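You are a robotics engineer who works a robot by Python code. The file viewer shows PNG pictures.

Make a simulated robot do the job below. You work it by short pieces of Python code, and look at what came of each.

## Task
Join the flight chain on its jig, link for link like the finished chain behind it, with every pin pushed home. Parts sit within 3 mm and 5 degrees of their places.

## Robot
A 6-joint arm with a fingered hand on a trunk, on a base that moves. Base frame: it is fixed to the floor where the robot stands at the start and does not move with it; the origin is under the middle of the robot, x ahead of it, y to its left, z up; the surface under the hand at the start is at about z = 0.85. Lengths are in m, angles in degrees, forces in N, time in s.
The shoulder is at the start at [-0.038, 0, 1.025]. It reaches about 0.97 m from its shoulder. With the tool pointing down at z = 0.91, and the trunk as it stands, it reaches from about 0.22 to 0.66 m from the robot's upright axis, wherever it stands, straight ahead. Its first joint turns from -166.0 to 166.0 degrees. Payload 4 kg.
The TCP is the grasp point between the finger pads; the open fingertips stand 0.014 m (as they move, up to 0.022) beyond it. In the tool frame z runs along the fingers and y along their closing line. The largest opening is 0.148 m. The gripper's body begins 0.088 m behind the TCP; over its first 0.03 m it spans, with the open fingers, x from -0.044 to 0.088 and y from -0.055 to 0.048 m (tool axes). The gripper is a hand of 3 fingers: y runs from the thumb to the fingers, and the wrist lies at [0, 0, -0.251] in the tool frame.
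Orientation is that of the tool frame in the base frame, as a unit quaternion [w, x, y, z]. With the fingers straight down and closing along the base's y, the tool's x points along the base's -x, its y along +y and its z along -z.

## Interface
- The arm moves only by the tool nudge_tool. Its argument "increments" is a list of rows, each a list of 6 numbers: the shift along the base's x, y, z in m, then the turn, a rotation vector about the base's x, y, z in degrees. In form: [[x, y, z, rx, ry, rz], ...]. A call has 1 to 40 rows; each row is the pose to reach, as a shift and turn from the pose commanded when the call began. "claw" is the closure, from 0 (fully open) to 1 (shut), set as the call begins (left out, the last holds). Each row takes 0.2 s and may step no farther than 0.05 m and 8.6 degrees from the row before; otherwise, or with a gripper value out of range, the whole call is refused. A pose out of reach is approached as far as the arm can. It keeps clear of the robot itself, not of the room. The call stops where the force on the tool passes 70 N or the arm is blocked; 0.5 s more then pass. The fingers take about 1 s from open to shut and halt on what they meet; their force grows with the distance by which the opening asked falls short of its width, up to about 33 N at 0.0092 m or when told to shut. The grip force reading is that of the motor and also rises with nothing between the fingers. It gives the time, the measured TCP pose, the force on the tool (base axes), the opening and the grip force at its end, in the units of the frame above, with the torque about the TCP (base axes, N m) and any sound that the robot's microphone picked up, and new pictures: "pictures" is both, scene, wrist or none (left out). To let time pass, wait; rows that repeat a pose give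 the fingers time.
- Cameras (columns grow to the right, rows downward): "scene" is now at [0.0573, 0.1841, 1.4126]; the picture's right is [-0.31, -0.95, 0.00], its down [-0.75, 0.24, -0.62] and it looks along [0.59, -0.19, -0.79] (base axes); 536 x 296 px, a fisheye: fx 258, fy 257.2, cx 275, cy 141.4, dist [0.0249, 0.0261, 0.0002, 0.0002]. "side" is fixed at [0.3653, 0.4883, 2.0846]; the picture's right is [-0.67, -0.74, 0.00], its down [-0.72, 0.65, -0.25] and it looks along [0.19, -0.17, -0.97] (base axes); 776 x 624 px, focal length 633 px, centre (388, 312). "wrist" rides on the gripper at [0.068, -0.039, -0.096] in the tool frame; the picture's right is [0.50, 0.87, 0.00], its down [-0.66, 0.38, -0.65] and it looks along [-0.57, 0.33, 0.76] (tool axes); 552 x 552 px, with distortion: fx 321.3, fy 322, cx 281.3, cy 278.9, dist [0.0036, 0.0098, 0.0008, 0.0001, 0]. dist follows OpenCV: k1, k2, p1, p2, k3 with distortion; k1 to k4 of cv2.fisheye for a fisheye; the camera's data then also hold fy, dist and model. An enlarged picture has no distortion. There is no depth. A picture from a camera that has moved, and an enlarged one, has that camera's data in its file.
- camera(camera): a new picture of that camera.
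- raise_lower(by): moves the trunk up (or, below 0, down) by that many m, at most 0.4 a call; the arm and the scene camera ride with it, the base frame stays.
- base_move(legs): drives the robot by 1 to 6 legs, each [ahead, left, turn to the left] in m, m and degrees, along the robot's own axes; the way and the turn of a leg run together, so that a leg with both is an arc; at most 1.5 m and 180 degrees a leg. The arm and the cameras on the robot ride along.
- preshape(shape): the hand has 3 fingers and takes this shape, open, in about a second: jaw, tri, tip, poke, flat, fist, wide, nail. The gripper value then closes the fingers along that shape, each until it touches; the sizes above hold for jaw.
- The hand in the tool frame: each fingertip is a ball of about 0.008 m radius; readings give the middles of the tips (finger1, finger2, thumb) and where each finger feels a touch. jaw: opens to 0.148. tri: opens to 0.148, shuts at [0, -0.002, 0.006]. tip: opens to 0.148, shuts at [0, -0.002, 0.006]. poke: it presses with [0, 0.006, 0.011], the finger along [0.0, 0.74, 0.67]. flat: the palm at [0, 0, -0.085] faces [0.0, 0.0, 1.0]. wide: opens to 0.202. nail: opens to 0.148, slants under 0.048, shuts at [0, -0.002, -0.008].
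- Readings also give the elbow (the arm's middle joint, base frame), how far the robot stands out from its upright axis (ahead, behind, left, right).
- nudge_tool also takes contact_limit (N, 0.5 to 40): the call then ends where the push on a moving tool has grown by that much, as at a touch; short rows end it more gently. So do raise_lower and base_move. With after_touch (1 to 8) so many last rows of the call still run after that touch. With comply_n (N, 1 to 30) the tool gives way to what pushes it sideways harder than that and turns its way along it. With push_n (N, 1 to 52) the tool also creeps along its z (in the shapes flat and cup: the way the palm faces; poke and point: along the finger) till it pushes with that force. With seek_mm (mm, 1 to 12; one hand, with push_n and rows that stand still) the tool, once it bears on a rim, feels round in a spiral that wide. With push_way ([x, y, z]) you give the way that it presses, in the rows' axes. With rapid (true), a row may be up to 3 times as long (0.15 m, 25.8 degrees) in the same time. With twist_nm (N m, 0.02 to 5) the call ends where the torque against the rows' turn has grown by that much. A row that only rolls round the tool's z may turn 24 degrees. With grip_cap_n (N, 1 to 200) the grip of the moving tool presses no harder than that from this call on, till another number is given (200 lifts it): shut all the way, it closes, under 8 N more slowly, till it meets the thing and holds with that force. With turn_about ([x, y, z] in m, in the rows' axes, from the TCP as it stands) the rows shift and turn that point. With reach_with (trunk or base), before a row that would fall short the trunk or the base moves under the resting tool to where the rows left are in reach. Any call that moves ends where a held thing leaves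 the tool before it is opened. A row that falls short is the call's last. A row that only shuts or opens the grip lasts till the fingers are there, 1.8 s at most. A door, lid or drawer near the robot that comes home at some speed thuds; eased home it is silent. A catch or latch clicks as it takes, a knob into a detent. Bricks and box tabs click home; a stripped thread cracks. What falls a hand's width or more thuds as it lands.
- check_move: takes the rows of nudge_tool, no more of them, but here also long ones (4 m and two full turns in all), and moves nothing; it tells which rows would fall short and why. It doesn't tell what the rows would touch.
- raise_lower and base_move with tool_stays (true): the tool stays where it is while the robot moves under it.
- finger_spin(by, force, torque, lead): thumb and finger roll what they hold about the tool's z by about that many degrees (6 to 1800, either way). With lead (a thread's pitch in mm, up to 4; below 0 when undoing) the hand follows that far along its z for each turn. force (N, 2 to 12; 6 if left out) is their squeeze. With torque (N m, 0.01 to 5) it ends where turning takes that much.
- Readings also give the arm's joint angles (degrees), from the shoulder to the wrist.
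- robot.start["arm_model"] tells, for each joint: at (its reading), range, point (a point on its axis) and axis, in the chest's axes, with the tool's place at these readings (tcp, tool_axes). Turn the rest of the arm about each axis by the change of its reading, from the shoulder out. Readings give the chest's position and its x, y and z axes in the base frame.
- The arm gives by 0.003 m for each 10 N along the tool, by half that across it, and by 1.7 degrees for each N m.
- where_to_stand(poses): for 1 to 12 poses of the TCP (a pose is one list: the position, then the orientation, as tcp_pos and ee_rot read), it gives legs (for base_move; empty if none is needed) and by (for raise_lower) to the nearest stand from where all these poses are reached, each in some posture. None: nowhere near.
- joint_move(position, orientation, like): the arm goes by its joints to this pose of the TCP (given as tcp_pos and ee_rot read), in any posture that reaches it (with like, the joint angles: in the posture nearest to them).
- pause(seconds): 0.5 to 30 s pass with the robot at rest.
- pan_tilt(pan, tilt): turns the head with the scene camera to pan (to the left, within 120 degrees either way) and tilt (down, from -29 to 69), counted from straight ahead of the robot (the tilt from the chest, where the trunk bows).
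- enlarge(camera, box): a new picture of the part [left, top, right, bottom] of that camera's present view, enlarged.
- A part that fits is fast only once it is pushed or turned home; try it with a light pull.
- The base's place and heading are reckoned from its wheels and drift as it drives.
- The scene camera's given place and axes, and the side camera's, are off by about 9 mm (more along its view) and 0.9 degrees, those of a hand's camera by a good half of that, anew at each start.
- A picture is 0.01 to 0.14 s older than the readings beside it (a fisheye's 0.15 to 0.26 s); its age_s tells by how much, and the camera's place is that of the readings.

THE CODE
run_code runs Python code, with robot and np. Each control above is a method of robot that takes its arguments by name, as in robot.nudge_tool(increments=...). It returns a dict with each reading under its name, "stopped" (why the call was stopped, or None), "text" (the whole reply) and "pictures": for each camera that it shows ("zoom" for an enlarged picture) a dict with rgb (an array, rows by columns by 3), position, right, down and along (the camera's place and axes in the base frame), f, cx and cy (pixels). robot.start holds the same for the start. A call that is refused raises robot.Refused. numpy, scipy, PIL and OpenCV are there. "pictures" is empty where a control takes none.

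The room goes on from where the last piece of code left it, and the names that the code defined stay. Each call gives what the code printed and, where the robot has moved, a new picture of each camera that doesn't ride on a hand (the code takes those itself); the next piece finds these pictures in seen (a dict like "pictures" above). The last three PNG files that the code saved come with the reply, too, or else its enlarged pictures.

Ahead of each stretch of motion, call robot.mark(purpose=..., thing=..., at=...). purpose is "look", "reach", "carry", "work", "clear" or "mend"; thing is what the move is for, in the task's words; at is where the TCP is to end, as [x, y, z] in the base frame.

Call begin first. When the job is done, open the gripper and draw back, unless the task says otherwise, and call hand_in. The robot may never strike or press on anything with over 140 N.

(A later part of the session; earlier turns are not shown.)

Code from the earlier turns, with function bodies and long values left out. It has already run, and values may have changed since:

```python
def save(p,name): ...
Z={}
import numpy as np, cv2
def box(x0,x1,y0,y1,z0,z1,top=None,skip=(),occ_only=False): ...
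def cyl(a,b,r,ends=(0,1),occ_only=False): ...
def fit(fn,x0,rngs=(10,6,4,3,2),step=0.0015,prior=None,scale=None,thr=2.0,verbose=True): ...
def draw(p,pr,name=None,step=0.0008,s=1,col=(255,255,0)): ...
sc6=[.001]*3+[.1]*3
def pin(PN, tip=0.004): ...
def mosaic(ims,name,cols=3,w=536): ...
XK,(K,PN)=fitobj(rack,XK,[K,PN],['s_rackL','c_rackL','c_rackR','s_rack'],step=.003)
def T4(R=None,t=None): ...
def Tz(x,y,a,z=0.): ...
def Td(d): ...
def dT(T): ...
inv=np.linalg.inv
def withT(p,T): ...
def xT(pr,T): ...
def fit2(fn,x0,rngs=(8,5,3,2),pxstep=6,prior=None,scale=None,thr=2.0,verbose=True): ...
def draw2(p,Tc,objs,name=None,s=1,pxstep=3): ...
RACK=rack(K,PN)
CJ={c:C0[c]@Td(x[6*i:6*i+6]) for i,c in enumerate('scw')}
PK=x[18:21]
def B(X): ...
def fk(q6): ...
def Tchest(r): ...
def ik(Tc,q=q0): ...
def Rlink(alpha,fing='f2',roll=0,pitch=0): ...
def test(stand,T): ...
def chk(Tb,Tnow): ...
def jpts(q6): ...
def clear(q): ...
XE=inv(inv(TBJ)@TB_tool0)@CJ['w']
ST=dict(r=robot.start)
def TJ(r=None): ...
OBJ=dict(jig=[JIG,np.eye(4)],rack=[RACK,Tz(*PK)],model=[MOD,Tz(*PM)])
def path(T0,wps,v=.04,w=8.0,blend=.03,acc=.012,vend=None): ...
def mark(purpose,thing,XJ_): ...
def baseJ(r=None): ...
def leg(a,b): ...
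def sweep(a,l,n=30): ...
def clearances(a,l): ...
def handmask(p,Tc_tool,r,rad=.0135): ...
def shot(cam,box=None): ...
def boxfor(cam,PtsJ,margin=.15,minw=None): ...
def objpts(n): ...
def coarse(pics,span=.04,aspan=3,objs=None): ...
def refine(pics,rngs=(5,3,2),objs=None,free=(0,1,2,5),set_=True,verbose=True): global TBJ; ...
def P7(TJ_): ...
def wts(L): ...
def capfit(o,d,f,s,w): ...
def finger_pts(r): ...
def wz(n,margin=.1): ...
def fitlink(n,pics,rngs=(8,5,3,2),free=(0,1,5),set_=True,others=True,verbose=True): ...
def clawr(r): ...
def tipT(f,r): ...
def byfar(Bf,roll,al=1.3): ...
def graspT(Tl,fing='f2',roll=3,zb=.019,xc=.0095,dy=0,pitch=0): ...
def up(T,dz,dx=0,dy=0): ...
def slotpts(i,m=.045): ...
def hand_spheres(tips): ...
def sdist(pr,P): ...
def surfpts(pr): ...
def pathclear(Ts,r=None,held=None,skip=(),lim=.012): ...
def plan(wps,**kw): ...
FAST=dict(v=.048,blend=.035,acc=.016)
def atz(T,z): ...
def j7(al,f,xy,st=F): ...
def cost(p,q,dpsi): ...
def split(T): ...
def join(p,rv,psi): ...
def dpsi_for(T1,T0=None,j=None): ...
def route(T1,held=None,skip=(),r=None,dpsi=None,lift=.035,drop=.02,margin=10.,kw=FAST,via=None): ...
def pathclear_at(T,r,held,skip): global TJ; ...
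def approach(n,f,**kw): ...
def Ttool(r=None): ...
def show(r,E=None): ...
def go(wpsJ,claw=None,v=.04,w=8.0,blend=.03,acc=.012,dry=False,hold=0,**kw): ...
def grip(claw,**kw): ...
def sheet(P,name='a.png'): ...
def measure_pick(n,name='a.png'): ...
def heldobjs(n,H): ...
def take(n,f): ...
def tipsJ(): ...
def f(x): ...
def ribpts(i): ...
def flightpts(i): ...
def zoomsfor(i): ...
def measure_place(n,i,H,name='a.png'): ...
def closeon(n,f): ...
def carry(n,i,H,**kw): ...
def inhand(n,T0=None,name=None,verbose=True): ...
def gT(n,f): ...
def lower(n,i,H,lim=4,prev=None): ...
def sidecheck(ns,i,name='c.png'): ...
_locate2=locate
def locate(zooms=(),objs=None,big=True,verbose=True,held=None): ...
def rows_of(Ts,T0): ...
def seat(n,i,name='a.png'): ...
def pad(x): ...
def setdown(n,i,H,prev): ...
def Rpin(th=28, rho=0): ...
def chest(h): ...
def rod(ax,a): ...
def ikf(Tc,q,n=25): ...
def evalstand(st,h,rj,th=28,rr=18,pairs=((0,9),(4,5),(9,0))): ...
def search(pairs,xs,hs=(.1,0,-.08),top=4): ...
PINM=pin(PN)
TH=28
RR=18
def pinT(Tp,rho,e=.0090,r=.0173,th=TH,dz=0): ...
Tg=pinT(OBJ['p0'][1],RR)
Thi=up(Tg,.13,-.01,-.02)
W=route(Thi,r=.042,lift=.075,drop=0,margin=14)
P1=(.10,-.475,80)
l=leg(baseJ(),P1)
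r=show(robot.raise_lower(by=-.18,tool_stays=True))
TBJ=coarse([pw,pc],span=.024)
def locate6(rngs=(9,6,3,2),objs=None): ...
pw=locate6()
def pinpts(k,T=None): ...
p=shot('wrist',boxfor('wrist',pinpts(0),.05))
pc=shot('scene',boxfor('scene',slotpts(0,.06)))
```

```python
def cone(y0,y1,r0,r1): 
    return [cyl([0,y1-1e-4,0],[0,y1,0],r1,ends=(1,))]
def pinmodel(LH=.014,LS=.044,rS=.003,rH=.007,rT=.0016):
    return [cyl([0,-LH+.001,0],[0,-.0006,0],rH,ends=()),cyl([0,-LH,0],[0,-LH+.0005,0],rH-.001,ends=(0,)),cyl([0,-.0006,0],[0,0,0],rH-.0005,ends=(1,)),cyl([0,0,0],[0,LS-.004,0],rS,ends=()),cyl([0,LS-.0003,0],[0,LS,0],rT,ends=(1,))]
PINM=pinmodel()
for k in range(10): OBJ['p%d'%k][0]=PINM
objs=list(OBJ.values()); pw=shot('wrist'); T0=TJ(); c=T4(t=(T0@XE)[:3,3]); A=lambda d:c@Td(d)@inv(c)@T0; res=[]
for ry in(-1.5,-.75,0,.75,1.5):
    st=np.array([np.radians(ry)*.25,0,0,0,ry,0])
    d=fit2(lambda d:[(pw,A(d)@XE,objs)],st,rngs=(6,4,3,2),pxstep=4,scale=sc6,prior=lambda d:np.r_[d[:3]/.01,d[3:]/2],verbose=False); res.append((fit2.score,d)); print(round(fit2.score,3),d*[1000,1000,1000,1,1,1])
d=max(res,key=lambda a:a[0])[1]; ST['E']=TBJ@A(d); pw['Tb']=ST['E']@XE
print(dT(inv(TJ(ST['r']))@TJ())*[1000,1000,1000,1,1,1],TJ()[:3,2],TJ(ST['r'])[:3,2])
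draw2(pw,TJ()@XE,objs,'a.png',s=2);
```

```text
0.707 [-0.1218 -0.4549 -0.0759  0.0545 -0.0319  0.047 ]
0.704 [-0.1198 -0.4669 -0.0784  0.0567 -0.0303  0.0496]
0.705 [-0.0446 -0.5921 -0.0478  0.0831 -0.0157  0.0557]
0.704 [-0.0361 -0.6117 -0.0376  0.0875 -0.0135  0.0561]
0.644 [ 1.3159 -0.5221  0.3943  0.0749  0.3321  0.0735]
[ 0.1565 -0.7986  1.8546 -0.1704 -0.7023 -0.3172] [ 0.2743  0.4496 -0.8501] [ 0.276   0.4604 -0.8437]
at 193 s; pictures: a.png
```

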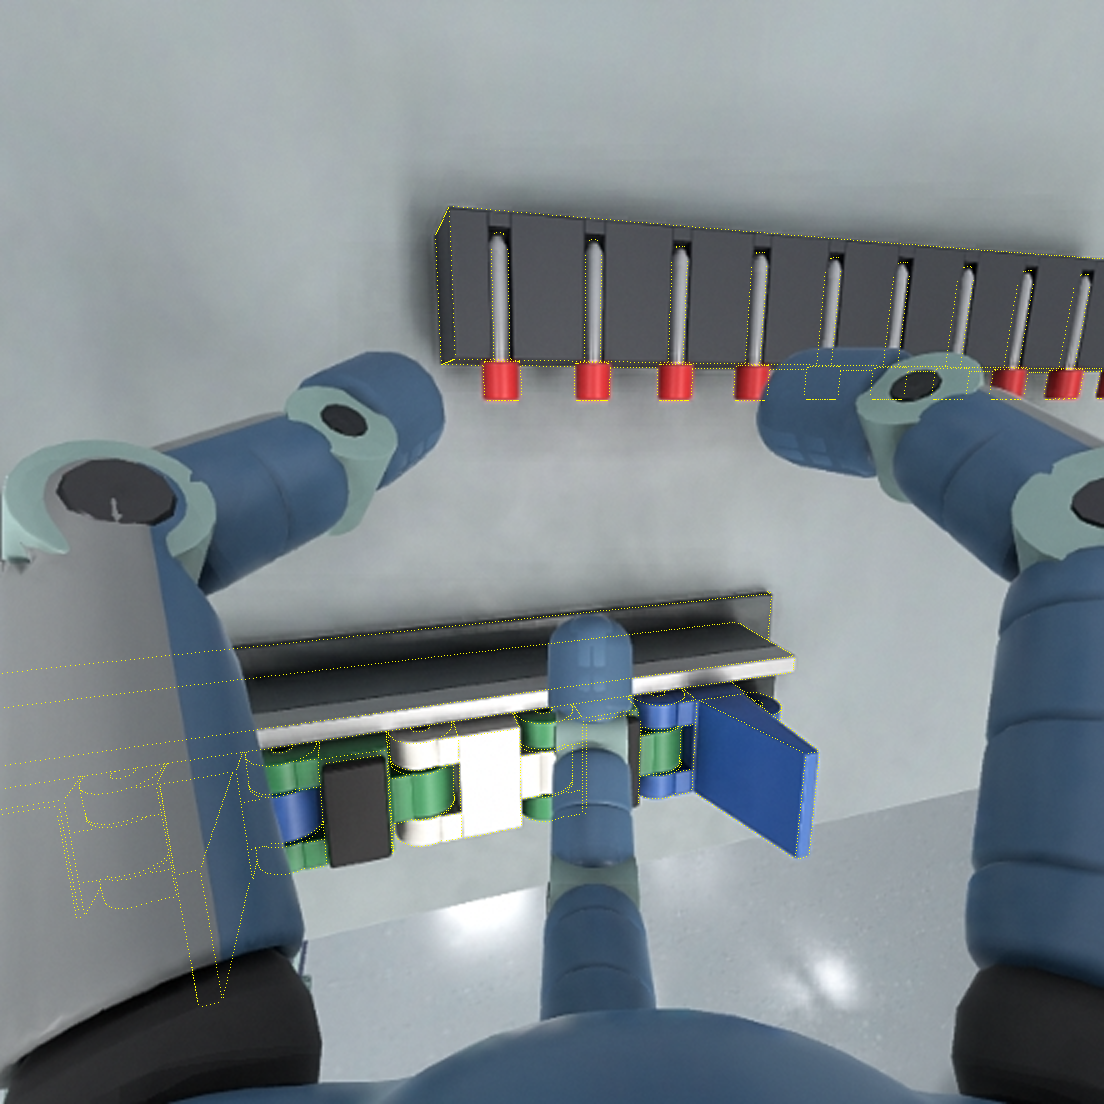

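```python
psr=shot('side',[590,130,720,234]); psr2=shot('side',[560,150,690,254])
V=[(Z[k],CJ[k[0]]) for k in ['s_rackL','c_rackL','c_rackR']]+[(psr,CJ['s'])]
HEAD=pinmodel()
def pinobjs(x): return [(RACK[:2],Tz(*PK),False)]+[(HEAD,Tz(*PK)@T4(t=(x[k],x[10+k],x[20]))) for k in range(10)]
x0=np.r_[[.018+.036*k for k in range(10)],[-.0006]*10,.0384]
x=fit2(lambda x:[(p,T,pinobjs(x)) for p,T in V],x0,rngs=(8,5,3,2),pxstep=3,scale=[.001]*21); print((x[:10]*1000-18-36*np.arange(10)).round(2),(x[10:]*1000).round(2))
pz=shot('wrist',[380,100,552,272]); Tc=TJ()@XE
x2=fit2(lambda x:[(p,Tc,pinobjs(x)) for p in (pw,pz)],x0,rngs=(10,6,3,2),pxstep=3,scale=[.001]*21,prior=lambda x:np.r_[(x[20]-.0384)/1e-5,(x[:20]-x0[:20])/.01]); print((x2[:10]*1000-18-36*np.arange(10)).round(2),(x2[10:]*1000).round(2))
draw2(pz,Tc,list(OBJ.values()),'a.png'); draw2(psr,CJ['s'],pinobjs(x),'b.png');
```

```text
fit [(943, 1010, 0.55), (590, 668, 0.52), (578, 591, 0.4), (846, 874, 0.48)] score 0.65
[-0.84 -0.11  0.06  0.12  0.16 -0.83  0.15 -0.72  0.15  0.23] [-0.88 -0.9  -0.87 -0.88 -0.9  -0.84 -0.86 -0.82 -0.88 -0.83 39.66]
fit [(328, 364, 0.29), (274, 383, 0.23)] score 0.67
[-0.44  0.47  0.23  0.56  0.46 -0.73  0.37 -0.67  0.35  0.11] [-0.59 -0.59 -0.55 -1.73 -1.8  -1.74 -1.79 -1.68 -0.59 -0.72 38.4 ]
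at 193 s; pictures: a.png, b.png
```

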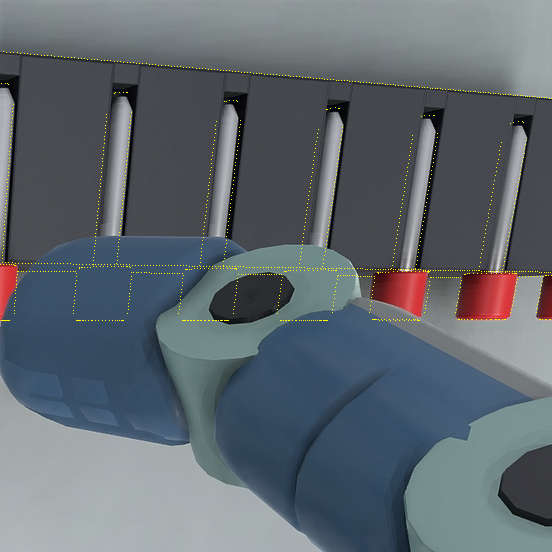

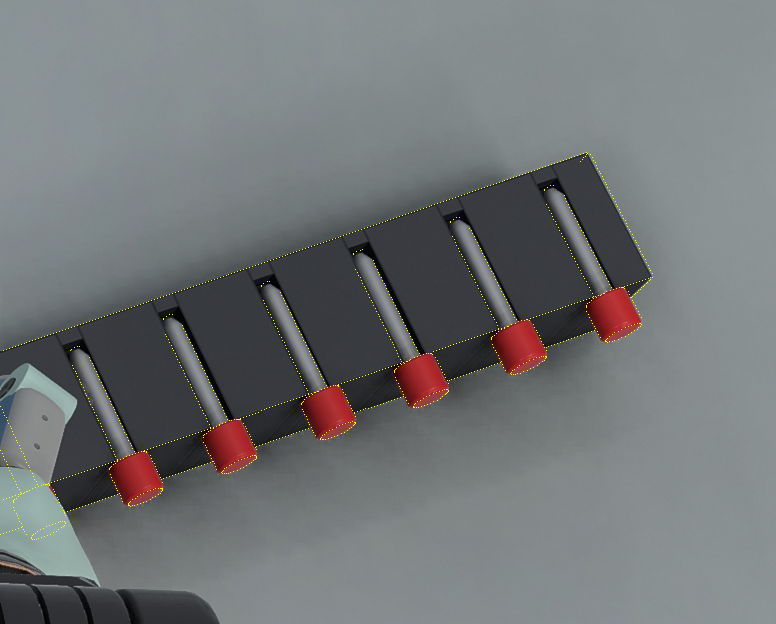

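```python
px=(x[:10]+x2[:10])/2
for k in range(10): OBJ['p%d'%k][1]=Tz(*PK)@T4(t=(px[k],-.0008,.039))
OBJ['rack'][0]=[RACK[0]]+[box(max(0,.036*k-.0145),min(.36,.036*k+.0145),.0002,.05,0,.0418,occ_only=True) for k in range(11)]+[box(0,.36,.0002,.05,0,.036,occ_only=True)]
def back(T,d): return T@T4(t=(0,0,-d))
Tg=pinT(OBJ['p0'][1],RR,e=.0102); Th=back(Tg,.028)
print(pathclear(plan([Th]),r=.0205))
mark('reach','first pin',Tg[:3,3])
r=go([Th],claw=clawr(.0205),v=.03,hold=1); print(r['fingertips'])
P=locate([pinpts(0)]); T=fitlink('p0',P[1:],rngs=(6,3,2),free=(0,1,2,5),set_=False)
draw2(P[0],inv(TBJ)@P[0]['Tb'],list(OBJ.values()),'a.png',s=2); sheet(P[1:],'b.png')
ps=shot('side',boxfor('side',pinpts(0),.8)); save(ps,'c.png')
```

```text
{}
t 194.9 stop:  | read [379.6 123.6  65.8] F_J [ 0.2  0.2 -0.3] w 0.0251 gf 0.1 r [20.1 18.5 20. ] q [14, 18, 0, 86, -2, 30, 94] {}
[[0.0173, 0.0103, 0.006], [-0.0166, 0.0081, 0.0051], [0.0, -0.02, 0.0064]]
   starts [(0.663, [0.0, -1.0, -0.3]), (0.659, [-0.0, -1.1, -0.3]), (0.64, [0.1, -1.1, -0.4]), (0.633, [-0.1, -1.1, -0.2]), (0.508, [-0.9, -1.2, -0.5]), (0.38, [-0.4, 2.5, 0.3])]
   located: shift [-0.19 -1.64  0.14] score 0.66 [(650, 688, 0.48), (436, 511, 0.42)]
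fit [(151, 161, 0.5)] score 0.70
p0 moved by [-0.05  0.01 -0.08 -0.41] -> [388.4 159.2  38.9] [ 0.    0.   -0.44]
at 195 s; pictures: scene, side, a.png, b.png, c.png
```

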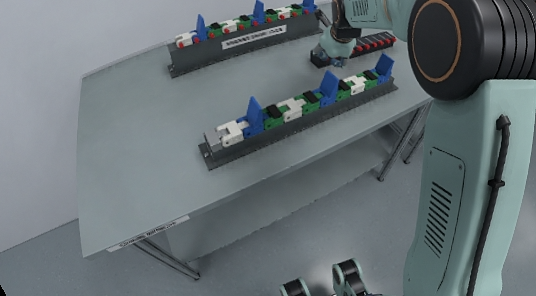

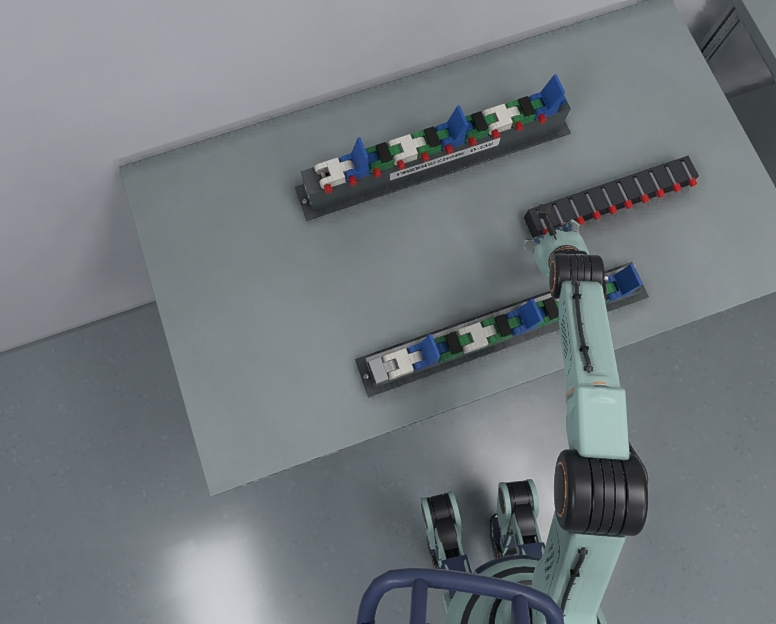

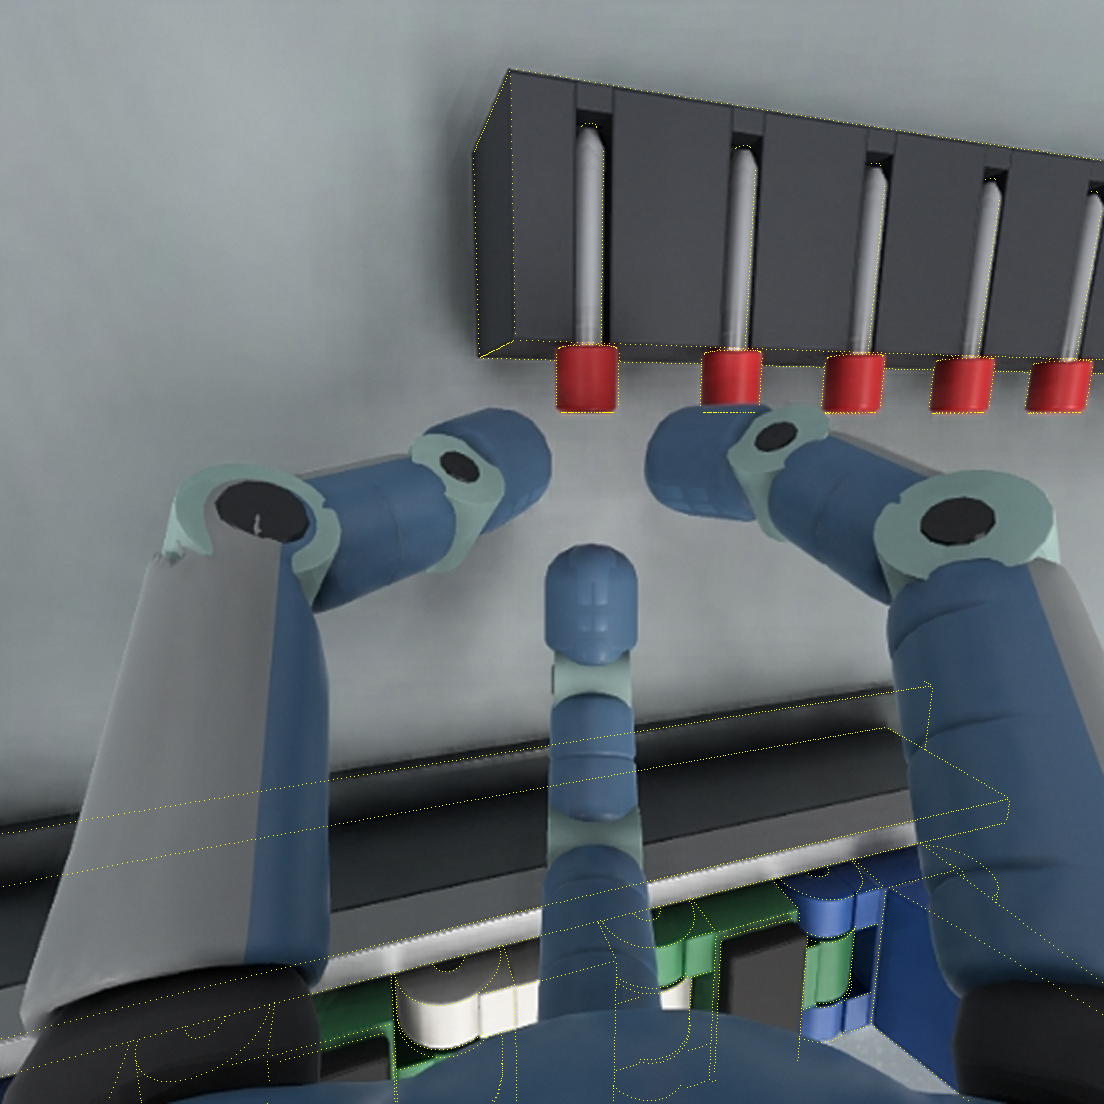

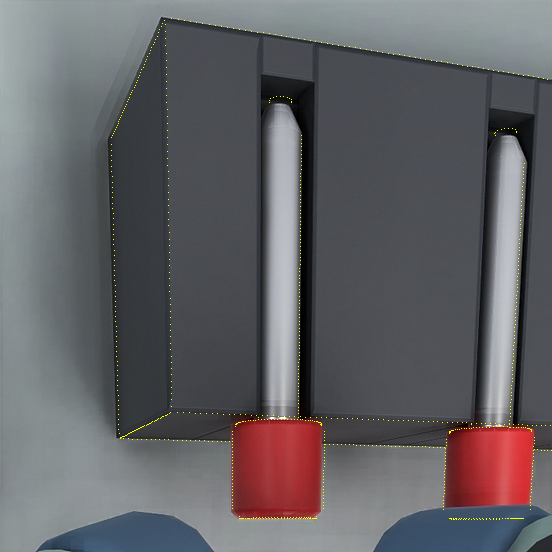

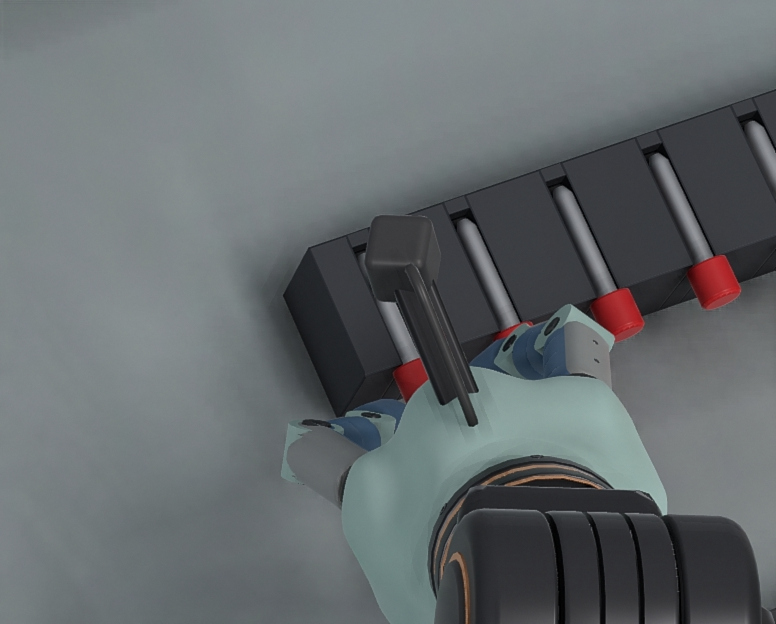

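```python
def finger_pts(r):
    out=[]
    for i,tip in enumerate(r['fingertips']):
        tip=np.array(tip); rr=np.hypot(*tip[:2]); u=np.r_[tip[:2]/rr,0]
        pip=np.interp(rr,[.008,.02,.042,.082],[.046,.052,.062,.0665]); dip=np.interp(rr,[.008,.02,.042,.082],[.021,.028,.048,.078] if i==2 else [.023,.035,.055,.078])
        P=[u*.036+[0,0,-.090],u*pip+[0,0,-.043],u*dip+[0,0,tip[2]-(.018 if i==2 else .016)],tip+u*.002]
        out.append(np.vstack([np.linspace(P[i],P[i+1],14) for i in range(3)]))
    return out
Tg=pinT(OBJ['p0'][1],RR,e=.0095); print(pathclear(plan([back(Tg,.015),Tg],v=.01)))
r=go([back(Tg,.015),Tg],v=.005,acc=.003,blend=.003,contact_limit=3); print(r.get('touch'))
P=locate([pinpts(0)],big=False); Tp=OBJ['p0'][1]; print('tips in pin',((tipsJ()-Tp[:3,3])@Tp[:3,:3]*1000).round(1))
Tc=inv(TBJ)@P[1]['Tb']
xx=fit(lambda x:[(withT(P[1],Tc),xT(pinmodel(x[0],x[1],x[2],x[3],x[4]),Tp@T4(t=(x[5],x[6],0))))],[.014,.0435,.003,.007,.0016,0,0],rngs=(6,4,2),step=.0005,scale=[.001]*7,prior=lambda x:(x[[2,4]]-[.003,.0016])/.0001); print(xx*1000)
draw2(P[1],Tc,list(OBJ.values()),'a.png',s=2);
```

```text
{'rack': (-2.5, 0.83, 65), 'p0': (1.6, 0.83, 65), 'p1': (2.5, 0.83, 21)}
t 196.6 stop:  | read [388.1 139.6  41.7] F_J [-0.   0.6 -1.2] w 0.0247 gf 0.1 r [20.6 20.2 20. ] q [14, 23, 0, 82, -2, 30, 94] {}
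None
   located: shift [ 0.27  0.78 -1.38] score 0.58 [(320, 364, 0.35), (281, 348, 0.65)]
tips in pin [[ 16.8  -7.6   5.5]
 [  4.9 -34.8 -12.9]
 [-16.3  -7.3  -6.5]]
fit [(298, 331, 0.19)]
[13.7143 43.6922  2.9488  7.2114  1.5915  0.0138 -0.0887]
at 197 s; pictures: scene, side, a.png
```

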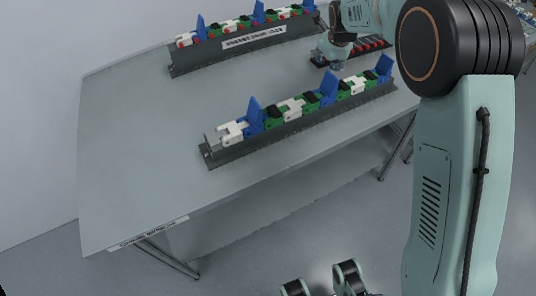

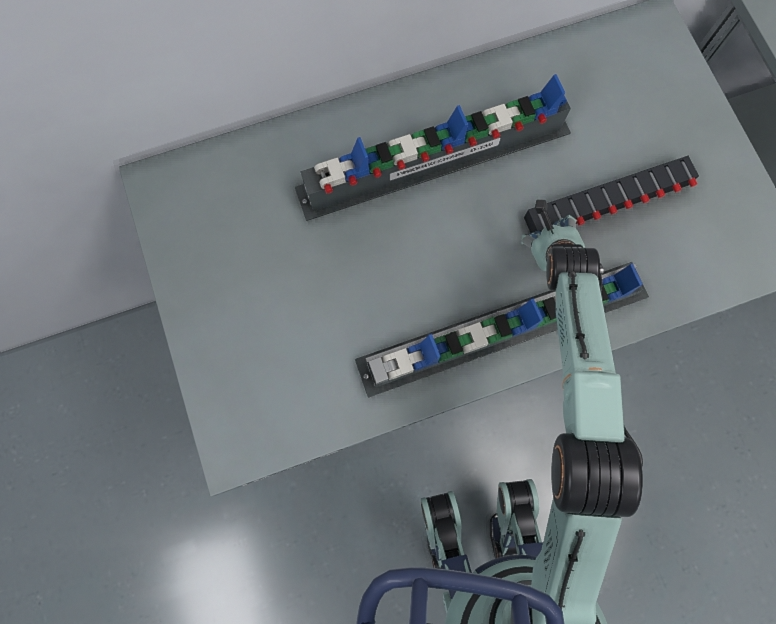

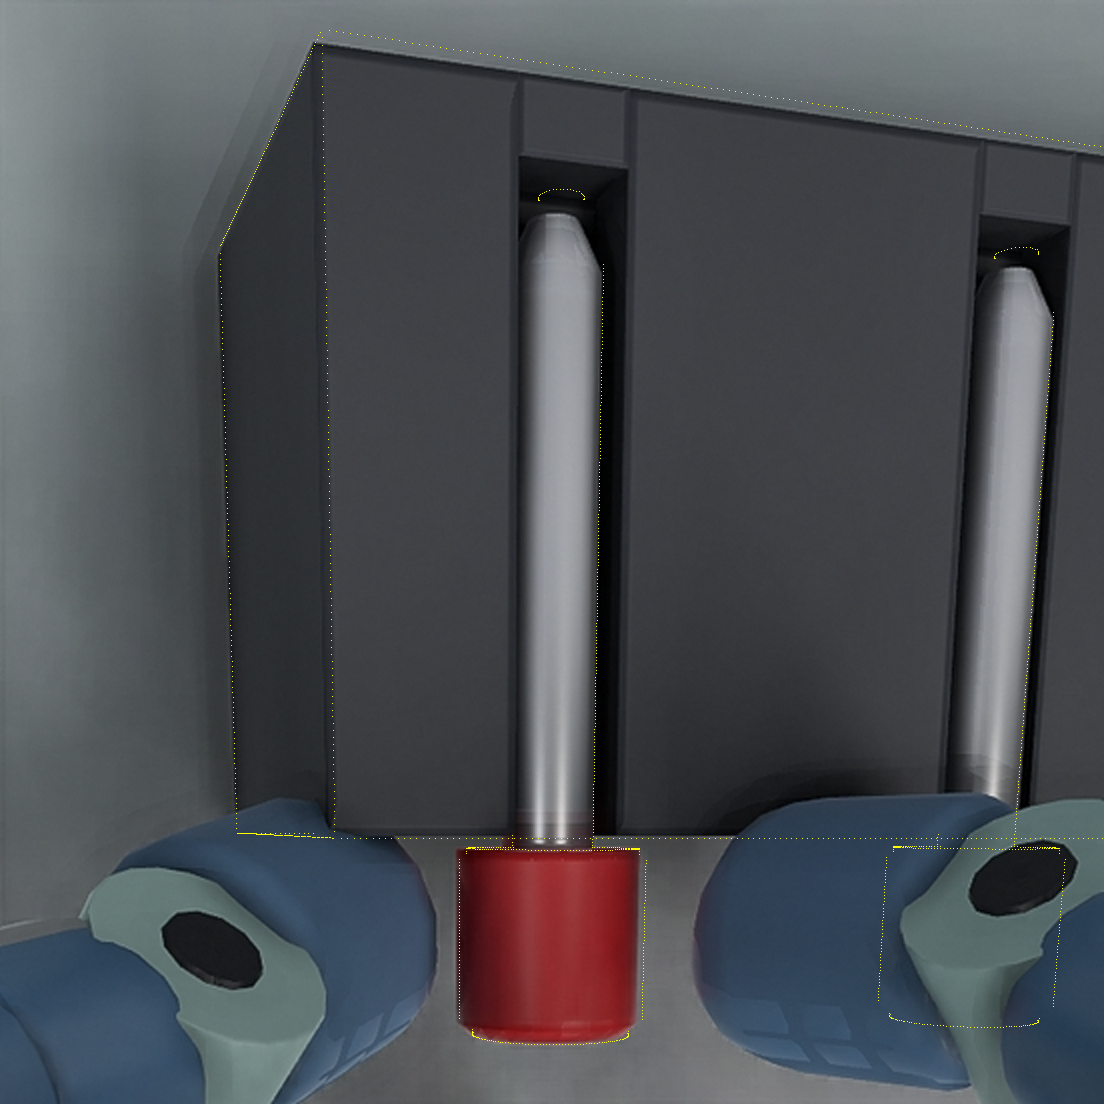

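```python
Tcam_now=TJ()@XE
XE=XE@T4(t=(-.0012,0,0)); ST['E']=TBJ@Tcam_now@inv(XE)
def rackmodel(gw=.0037,yb=.0497,yf=.0002,h=.042,x0=.0002):
    pr=[box(0,.36,yf,yb,0,.036,skip=(0,1,2,3,5,7,9,11))]
    for k in range(11):
        a=x0 if k==0 else .036*k-.018+gw; b=.36-x0 if k==10 else .036*k+.018-gw
        pr.append(box(a,b,yf,yb,.036,h,skip=(0,1,2,3,4,6,8,10)))
    return pr
pw=shot('wrist'); pz=shot('wrist',[215,20,395,260]); pz2=shot('wrist',[360,50,552,242]); T0=TJ(); c=T4(t=T0[:3,3])
rest=sum([xT(*OBJ[n][:2]) for n in('jig','w2','g4','g1','b2','b3')],[])
def f(x):
    Tt=c@Td(x[:6])@inv(c)@T0; sc=rest+xT(rackmodel(x[6],x[7],x[8]),Tz(*PK))
    for k in range(6): sc+=xT(pinmodel(x[9],x[10],x[11],x[12]),OBJ['p%d'%k][1]@T4(t=(x[13+k],x[19],x[20])))
    return [(withT(p,Tt@XE),sc) for p in(pw,pz,pz2)]
x0=np.r_[0,0,.001,0,0,0,.0037,.0497,.0002,.014,.0432,.003,.007,np.zeros(8)]
xx=fit(f,x0,rngs=(7,4,2.5),step=.0015,scale=np.r_[sc6,[.001]*15],prior=lambda x:np.r_[x[:3]/.003,x[3:6]/.2,(x[6:]-x0[6:])/.0005])
print(xx[:6]*[1000,1000,1000,1,1,1],(xx[6:]*1000).round(2)); V=f(xx); mosaic([draw(p,pr,step=.0005) for p,pr in V],'a.png',w=552)
```

```text
fit [(795, 875, 0.25), (325, 338, 0.26), (407, 418, 0.13)]
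[-0.1939  0.3713  1.2881  0.3493  0.221  -0.1021] [ 3.67 50.39  0.46 13.84 43.09  3.47  6.86 -0.19  0.15  0.15  0.04  0.1  -0.    0.24  0.37]
at 197 s; pictures: a.png
```

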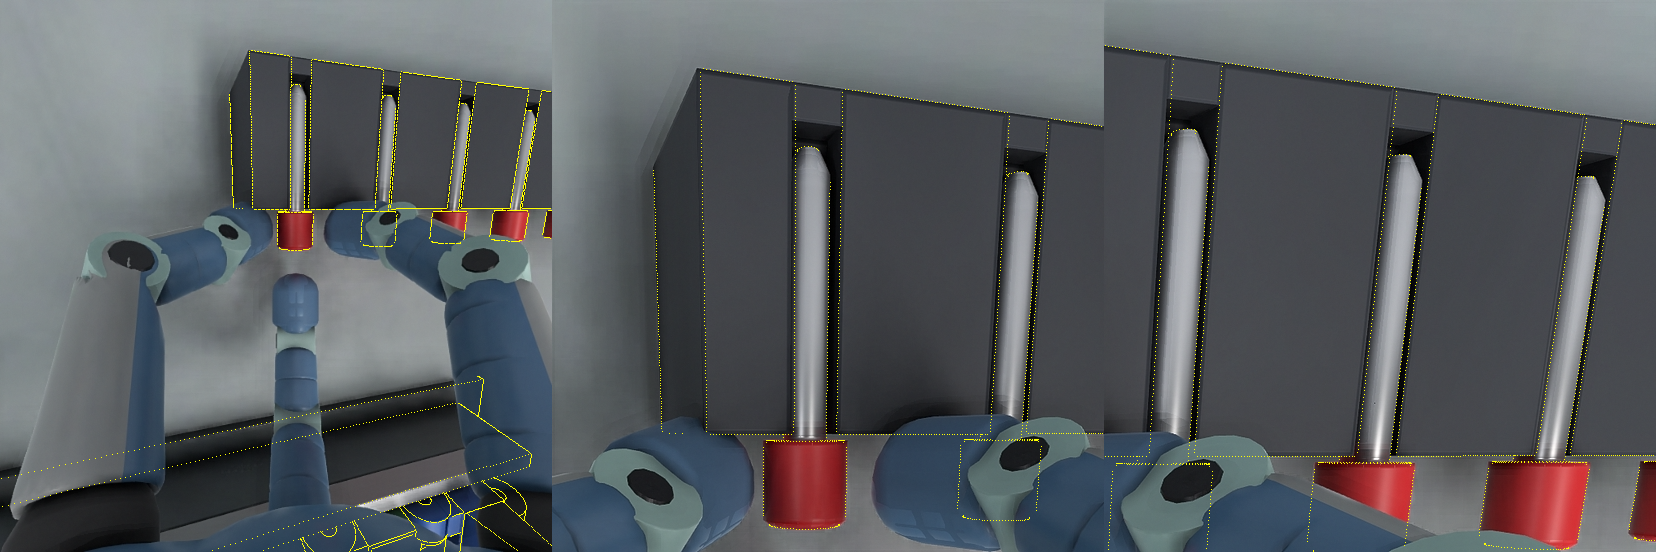

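```python
ST['E']=TBJ@c@Td(xx[:6])@inv(c)@T0
PINM=pinmodel(.01385,.0431,.003,.00688)
OBJ['rack'][0]=rackmodel(.00367,.0504,.0004)
for k in range(10): OBJ['p%d'%k]=[PINM,OBJ['p%d'%k][1]@T4(t=(xx[13+k] if k<6 else 0,.00024,.0003))]
def tipsin(T): return ((tipsJ()-T[:3,3])@T[:3,:3]*1000).round(1).tolist()
print(tipsin(OBJ['p0'][1]))
Tg=pinT(OBJ['p0'][1],RR,e=.0093); print((Tg[:3,3]-TJ()[:3,3])*1000)
r=go([Tg],v=.003,acc=.003)
r=grip(1.0,grip_cap_n=14); print(r.get('touch'),r['fingertips'])
def pin_fit(k,T0,pics=None,free=(0,1,2,3,5),rngs=(10,6,3,2),verbose=True):
    n='p%d'%k; OBJ[n][1]=T0.copy(); pics=pics or [shot('wrist',boxfor('wrist',pinpts(k),.15))]
    T=fitlink(n,pics,rngs=rngs,free=free,verbose=False)
    if verbose: print('   pin moved',(dT(inv(T0)@T)*[1000,1000,1000,1,1,1]).round(2),'sd',(fit2.sd*np.where(np.array(free)<3,1000,1)).round(2),fit2.info,'tips',tipsin(T))
    return T,pics
T,pics=pin_fit(0,OBJ['p0'][1]); draw2(pics[0],inv(TBJ)@pics[0]['Tb'],list(OBJ.values()),'a.png',s=2);
```

```text
[[18.0, -7.5, 6.8], [5.9, -34.6, -11.6], [-15.1, -7.1, -5.0]]
[-1.4009 -0.7175  0.0274]
t 197.1 stop:  | read [386.5 138.7  42.2] F_J [ 0.3 -0.3 -0.7] w 0.0247 gf 0.0 r [20.6 20.2 20. ] q [14, 23, 0, 82, -2, 30, 94] {}
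t 198.2 stop:  | read [387.8 139.6  41.1] F_J [-0.3 -0.  -0.2] w 0.0112 gf 0.0 r [16.4  9.5 14.8] q [14, 23, 0, 82, -3, 30, 95] {}
[[0.011, 0.003, 0.0057], None, [0.0042, -0.0088, 0.0073]] [[0.0136, 0.0092, 0.0058], [-0.0079, 0.0052, 0.0062], [0.0003, -0.0148, 0.0065]]
   pin moved [ 0.09  0.17  3.15 -0.48  0.   -0.31] sd [0.18 0.03 0.42 0.44 0.21] [(122, 141, 0.34)] tips [[14.2, -10.8, 0.8], [3.3, -25.2, -11.4], [-11.8, -10.1, -8.0]]
at 198 s; pictures: scene, side, a.png
```

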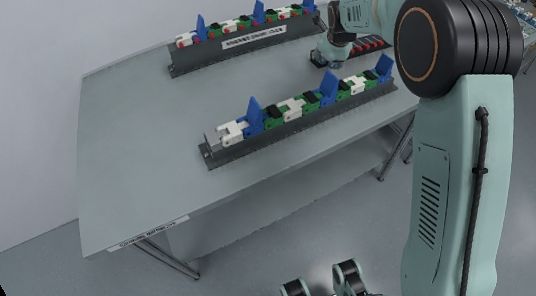

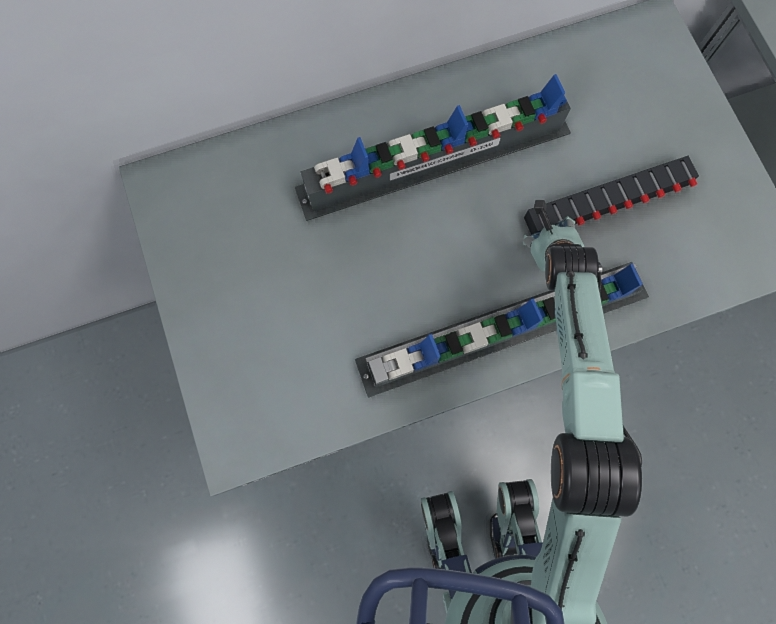

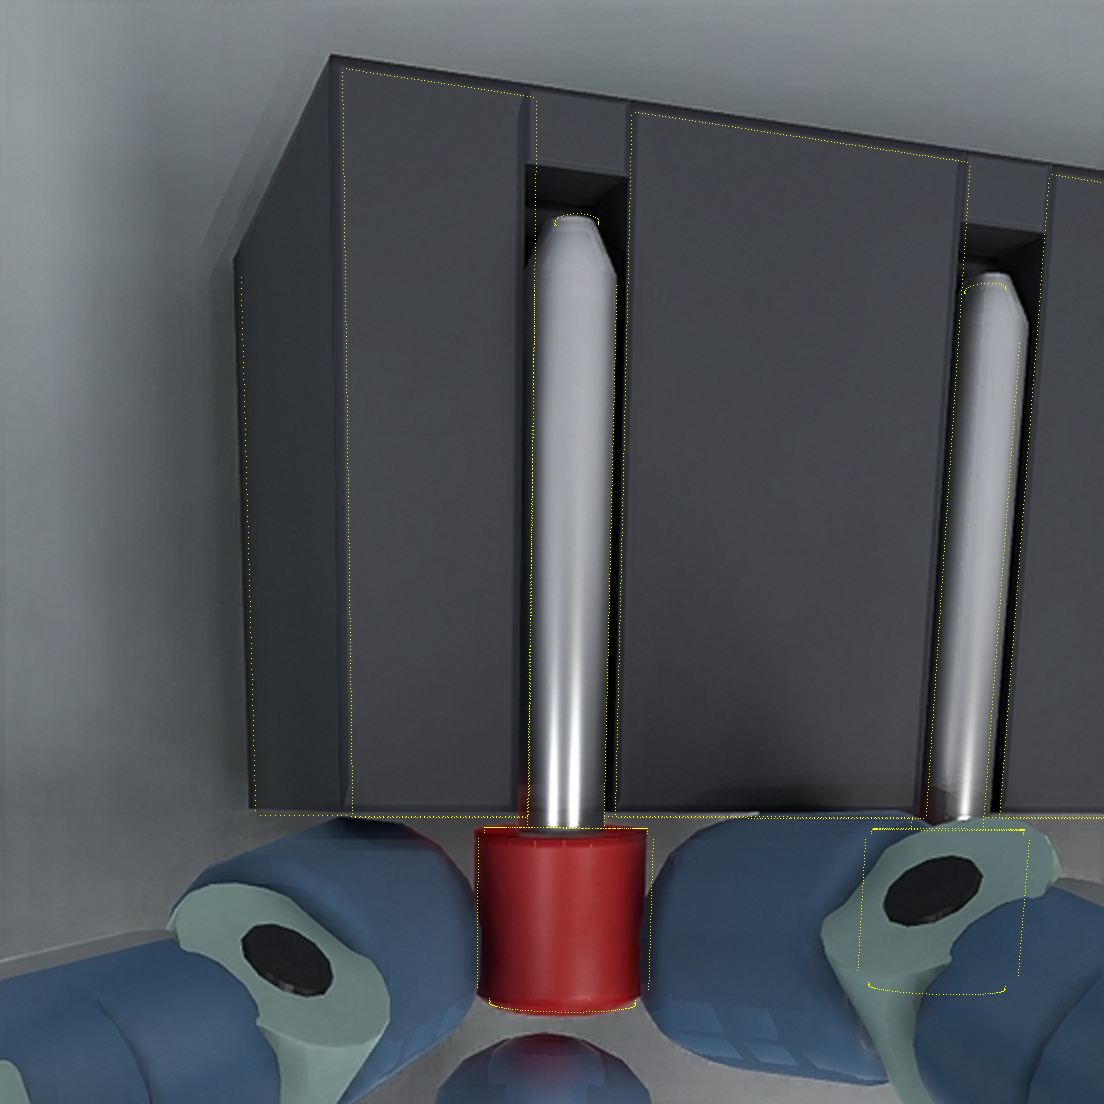

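```python
import inspect
r=robot.pause(seconds=0.6)
show(r,Ttool())
print(r['text'])
```

```text
t 198.8 stop:  | read [387.5 139.8  40.9] F_J [-0.3  0.1  0.1] w 0.0111 gf 14.0 r [14.6  1.5 11.7] q [14, 23, 0, 82, -3, 30, 95] {}
t: 198.8
tcp_pos: [0.5091, -0.0577, 0.8907]
ee_rot: [0.135, 0.881, -0.38, 0.247]
ft_force: [0.8, 0.2, 0.5]
mean force: [0.16, 0.21, 0.13]
moment: [-0.02, 0.01, 0.05]
grip_width: 0.0111
grasp_force: 14.0
shape: jaw
fingertips: [[0.0114, 0.0091, 0.0052], [-0.0013, 0.0008, 0.0021], [-0.0002, -0.0117, 0.0044]]
touch: [[0.0087, 0.0036, 0.0039], [0.0035, -0.0018, 0.0048], [0.0028, -0.0081, 0.0057]]
joint angles: [13.7, 22.9, 0.0, 82.3, -2.6, 30.2, 94.6]
elbow: [0.1993, 0.2814, 1.2285]
trunk travel left (down, up): [-0.094, 0.222]
robot x, y, heading: [0.0386, 0.4265, -31.3]
stands out: [0.686, 0.317, 0.353, 0.26]
chest position: [-0.011, 0.4614, 0.9499]
chest axes: [[0.8331, -0.5082, -0.2184], [0.5208, 0.8537, -0.0001], [0.1865, -0.1137, 0.9759]]
head pan, tilt: [-18.1, 51.8]
stops so far: 1
at 199 s; pictures: scene, side
```

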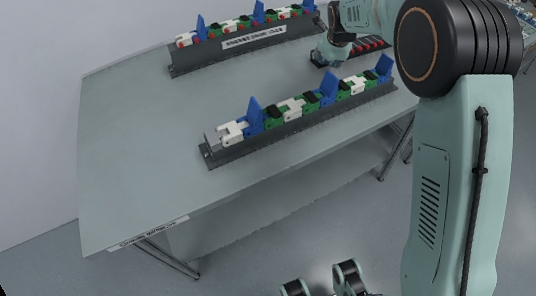

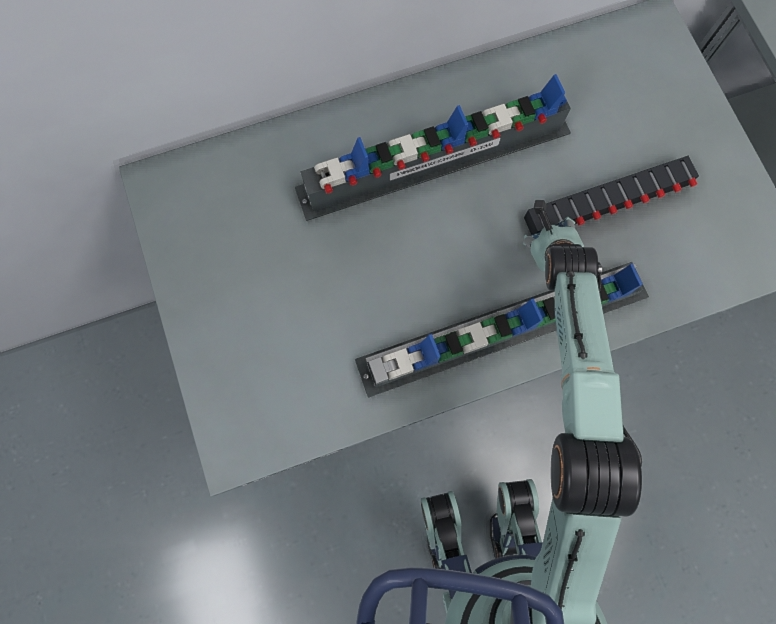

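```python
pw=shot('wrist'); 
OBJ['p0'][1]=T4(t=(.3884,.1594,.0393))
pz=shot('wrist',boxfor('wrist',pinpts(0),.5))
from PIL import Image
Image.fromarray(pw['rgb']).save('a.png'); Image.fromarray(pz['rgb']).save('b.png')
print(tipsJ()*1000)
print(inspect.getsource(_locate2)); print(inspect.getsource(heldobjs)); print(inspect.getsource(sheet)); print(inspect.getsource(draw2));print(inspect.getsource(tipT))
print(PINM)
```

```text
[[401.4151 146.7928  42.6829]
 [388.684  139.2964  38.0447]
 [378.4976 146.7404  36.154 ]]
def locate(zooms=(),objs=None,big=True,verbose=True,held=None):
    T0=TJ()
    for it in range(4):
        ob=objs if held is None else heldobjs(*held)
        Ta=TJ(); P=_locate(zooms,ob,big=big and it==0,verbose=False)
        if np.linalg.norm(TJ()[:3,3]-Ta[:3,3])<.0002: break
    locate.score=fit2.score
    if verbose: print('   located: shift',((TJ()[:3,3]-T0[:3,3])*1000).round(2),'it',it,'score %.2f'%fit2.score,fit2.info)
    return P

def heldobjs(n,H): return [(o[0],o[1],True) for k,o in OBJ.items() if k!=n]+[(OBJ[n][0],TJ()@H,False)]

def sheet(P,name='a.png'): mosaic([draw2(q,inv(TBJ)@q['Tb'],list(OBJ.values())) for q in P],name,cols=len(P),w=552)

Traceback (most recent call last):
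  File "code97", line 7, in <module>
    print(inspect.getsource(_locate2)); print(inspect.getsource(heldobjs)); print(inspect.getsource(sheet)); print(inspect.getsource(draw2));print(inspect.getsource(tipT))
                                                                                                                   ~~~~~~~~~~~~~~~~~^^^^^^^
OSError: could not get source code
at 199 s; pictures: a.png, b.png
```

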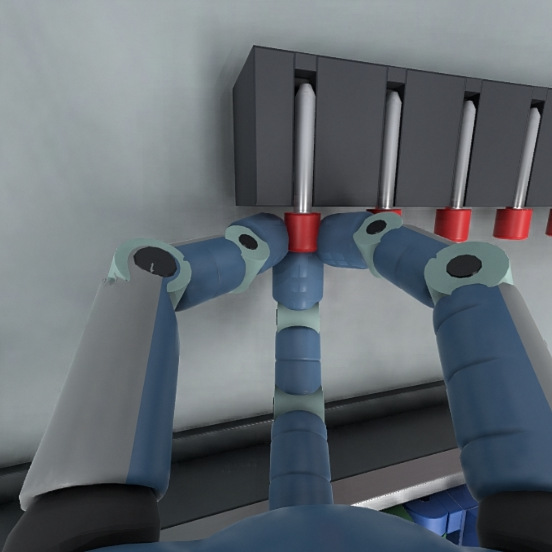

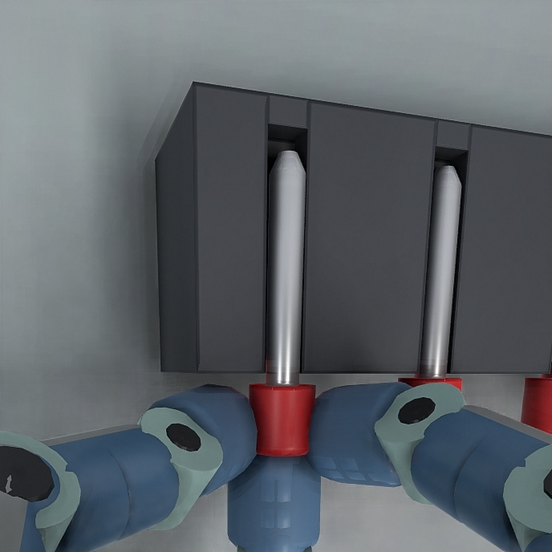

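```python
print(PINM)
ob=[(o[0],o[1],k!='p0') for k,o in OBJ.items()]
rk=np.array([[.37,.16,.03],[.50,.22,.045],[.37,.22,.045],[.50,.15,.03]])
P=locate([('wrist',rk)] if False else (),objs=ob)
print((TJ()[:3,3]*1000).round(1))
T,pics=pin_fit(0,T4(t=(.3884,.1594,.0393)),rngs=(6,3,2))
print((T[:3,3]*1000).round(1))
sheet([shot('wrist')]+pics)
```

```text
[{'k': 'c', 'V': array([[ 0.    , -0.0129,  0.    ],
       [ 0.    , -0.0006,  0.    ]]), 'r': 0.00688, 'ends': (), 'occ': False}, {'k': 'c', 'V': array([[ 0.    , -0.0138,  0.    ],
       [ 0.    , -0.0133,  0.    ]]), 'r': 0.00588, 'ends': (0,), 'occ': False}, {'k': 'c', 'V': array([[ 0.    , -0.0006,  0.    ],
       [ 0.    ,  0.    ,  0.    ]]), 'r': 0.00638, 'ends': (1,), 'occ': False}, {'k': 'c', 'V': array([[0.    , 0.    , 0.    ],
       [0.    , 0.0391, 0.    ]]), 'r': 0.003, 'ends': (), 'occ': False}, {'k': 'c', 'V': array([[0.    , 0.0428, 0.    ],
       [0.    , 0.0431, 0.    ]]), 'r': 0.0016, 'ends': (1,), 'occ': False}]
   starts [(0.684, [-0.5, -0.4, -0.6]), (0.59, [0.8, -0.4, -0.4]), (0.569, [0.0, -0.4, -0.7]), (0.556, [0.0, -0.3, -0.9]), (0.544, [0.0, -0.3, -0.8]), (0.348, [0.3, 1.7, -1.2])]
   located: shift [ 0.04 -0.21 -0.78] score 0.65 [(476, 548, 0.27)]
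(zooms=(), objs=None, big=True, verbose=True)
[387.9 139.5  39.7]
   pin moved [-0.04  1.   -0.98 -0.42  0.   -0.03] sd [0.17 0.03 0.42 0.45 0.32] [(63, 108, 0.3)] tips [[13.1, -13.8, 3.4], [0.4, -21.3, -1.2], [-9.8, -13.9, -3.1]]
[388.4 160.4  38.3]
at 199 s; pictures: a.png
```

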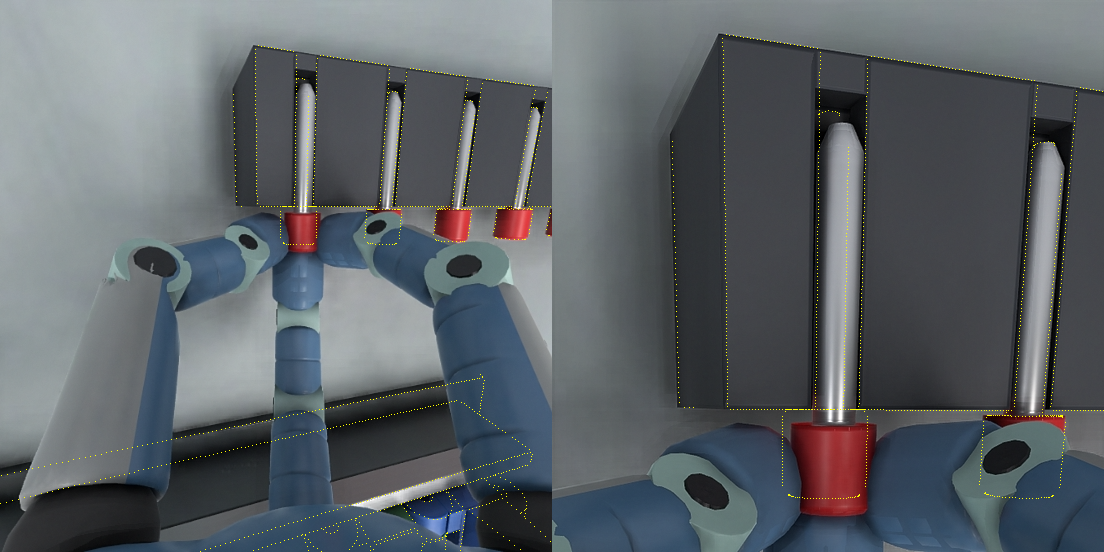

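```python
def pin_multi(k,T0,pics,free=(0,1,2,3,5),starts=None,rngs=(5,3,2),verbose=True):
    n='p%d'%k; res=[]
    for s in starts or [(dx,dy,0) for dy in(0,-.0015,-.003,.0015) for dx in (0,.001,-.001)]:
        OBJ[n][1]=T0@T4(t=s); T=fitlink(n,pics,rngs=rngs,free=free,verbose=False)
        res.append((fit2.score,T,fit2.info,fit2.sd.copy()))
    res.sort(key=lambda a:-a[0]); OBJ[n][1]=res[0][1]
    if verbose:
        for a in res[:4]: print('   %.2f'%a[0],(dT(inv(T0)@a[1])*[1000,1000,1000,1,1,1]).round(2),a[2],(a[3]*np.where(np.array(free)<3,1000,1)).round(2))
    return res[0][1]
pics=[shot('wrist',boxfor('wrist',pinpts(0),.25))]
Tn=T4(t=(.3884,.1594,.0393))
T=pin_multi(0,Tn,pics,free=(0,1,5))
print(tipsin(T))
T2=pin_multi(0,T,pics,starts=[(0,0,0)])
sheet(pics)
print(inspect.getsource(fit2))
```

```text
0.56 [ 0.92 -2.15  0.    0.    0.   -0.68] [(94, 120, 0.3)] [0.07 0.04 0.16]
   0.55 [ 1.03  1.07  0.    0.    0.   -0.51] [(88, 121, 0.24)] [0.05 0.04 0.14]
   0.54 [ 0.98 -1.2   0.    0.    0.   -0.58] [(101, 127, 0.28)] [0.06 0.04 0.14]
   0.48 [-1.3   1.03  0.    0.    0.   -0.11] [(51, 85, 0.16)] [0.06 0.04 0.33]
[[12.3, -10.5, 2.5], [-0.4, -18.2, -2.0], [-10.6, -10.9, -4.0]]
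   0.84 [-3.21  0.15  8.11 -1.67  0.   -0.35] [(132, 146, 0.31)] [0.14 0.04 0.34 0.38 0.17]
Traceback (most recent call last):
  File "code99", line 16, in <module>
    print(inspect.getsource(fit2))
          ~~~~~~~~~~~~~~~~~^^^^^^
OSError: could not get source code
at 199 s; pictures: a.png
```

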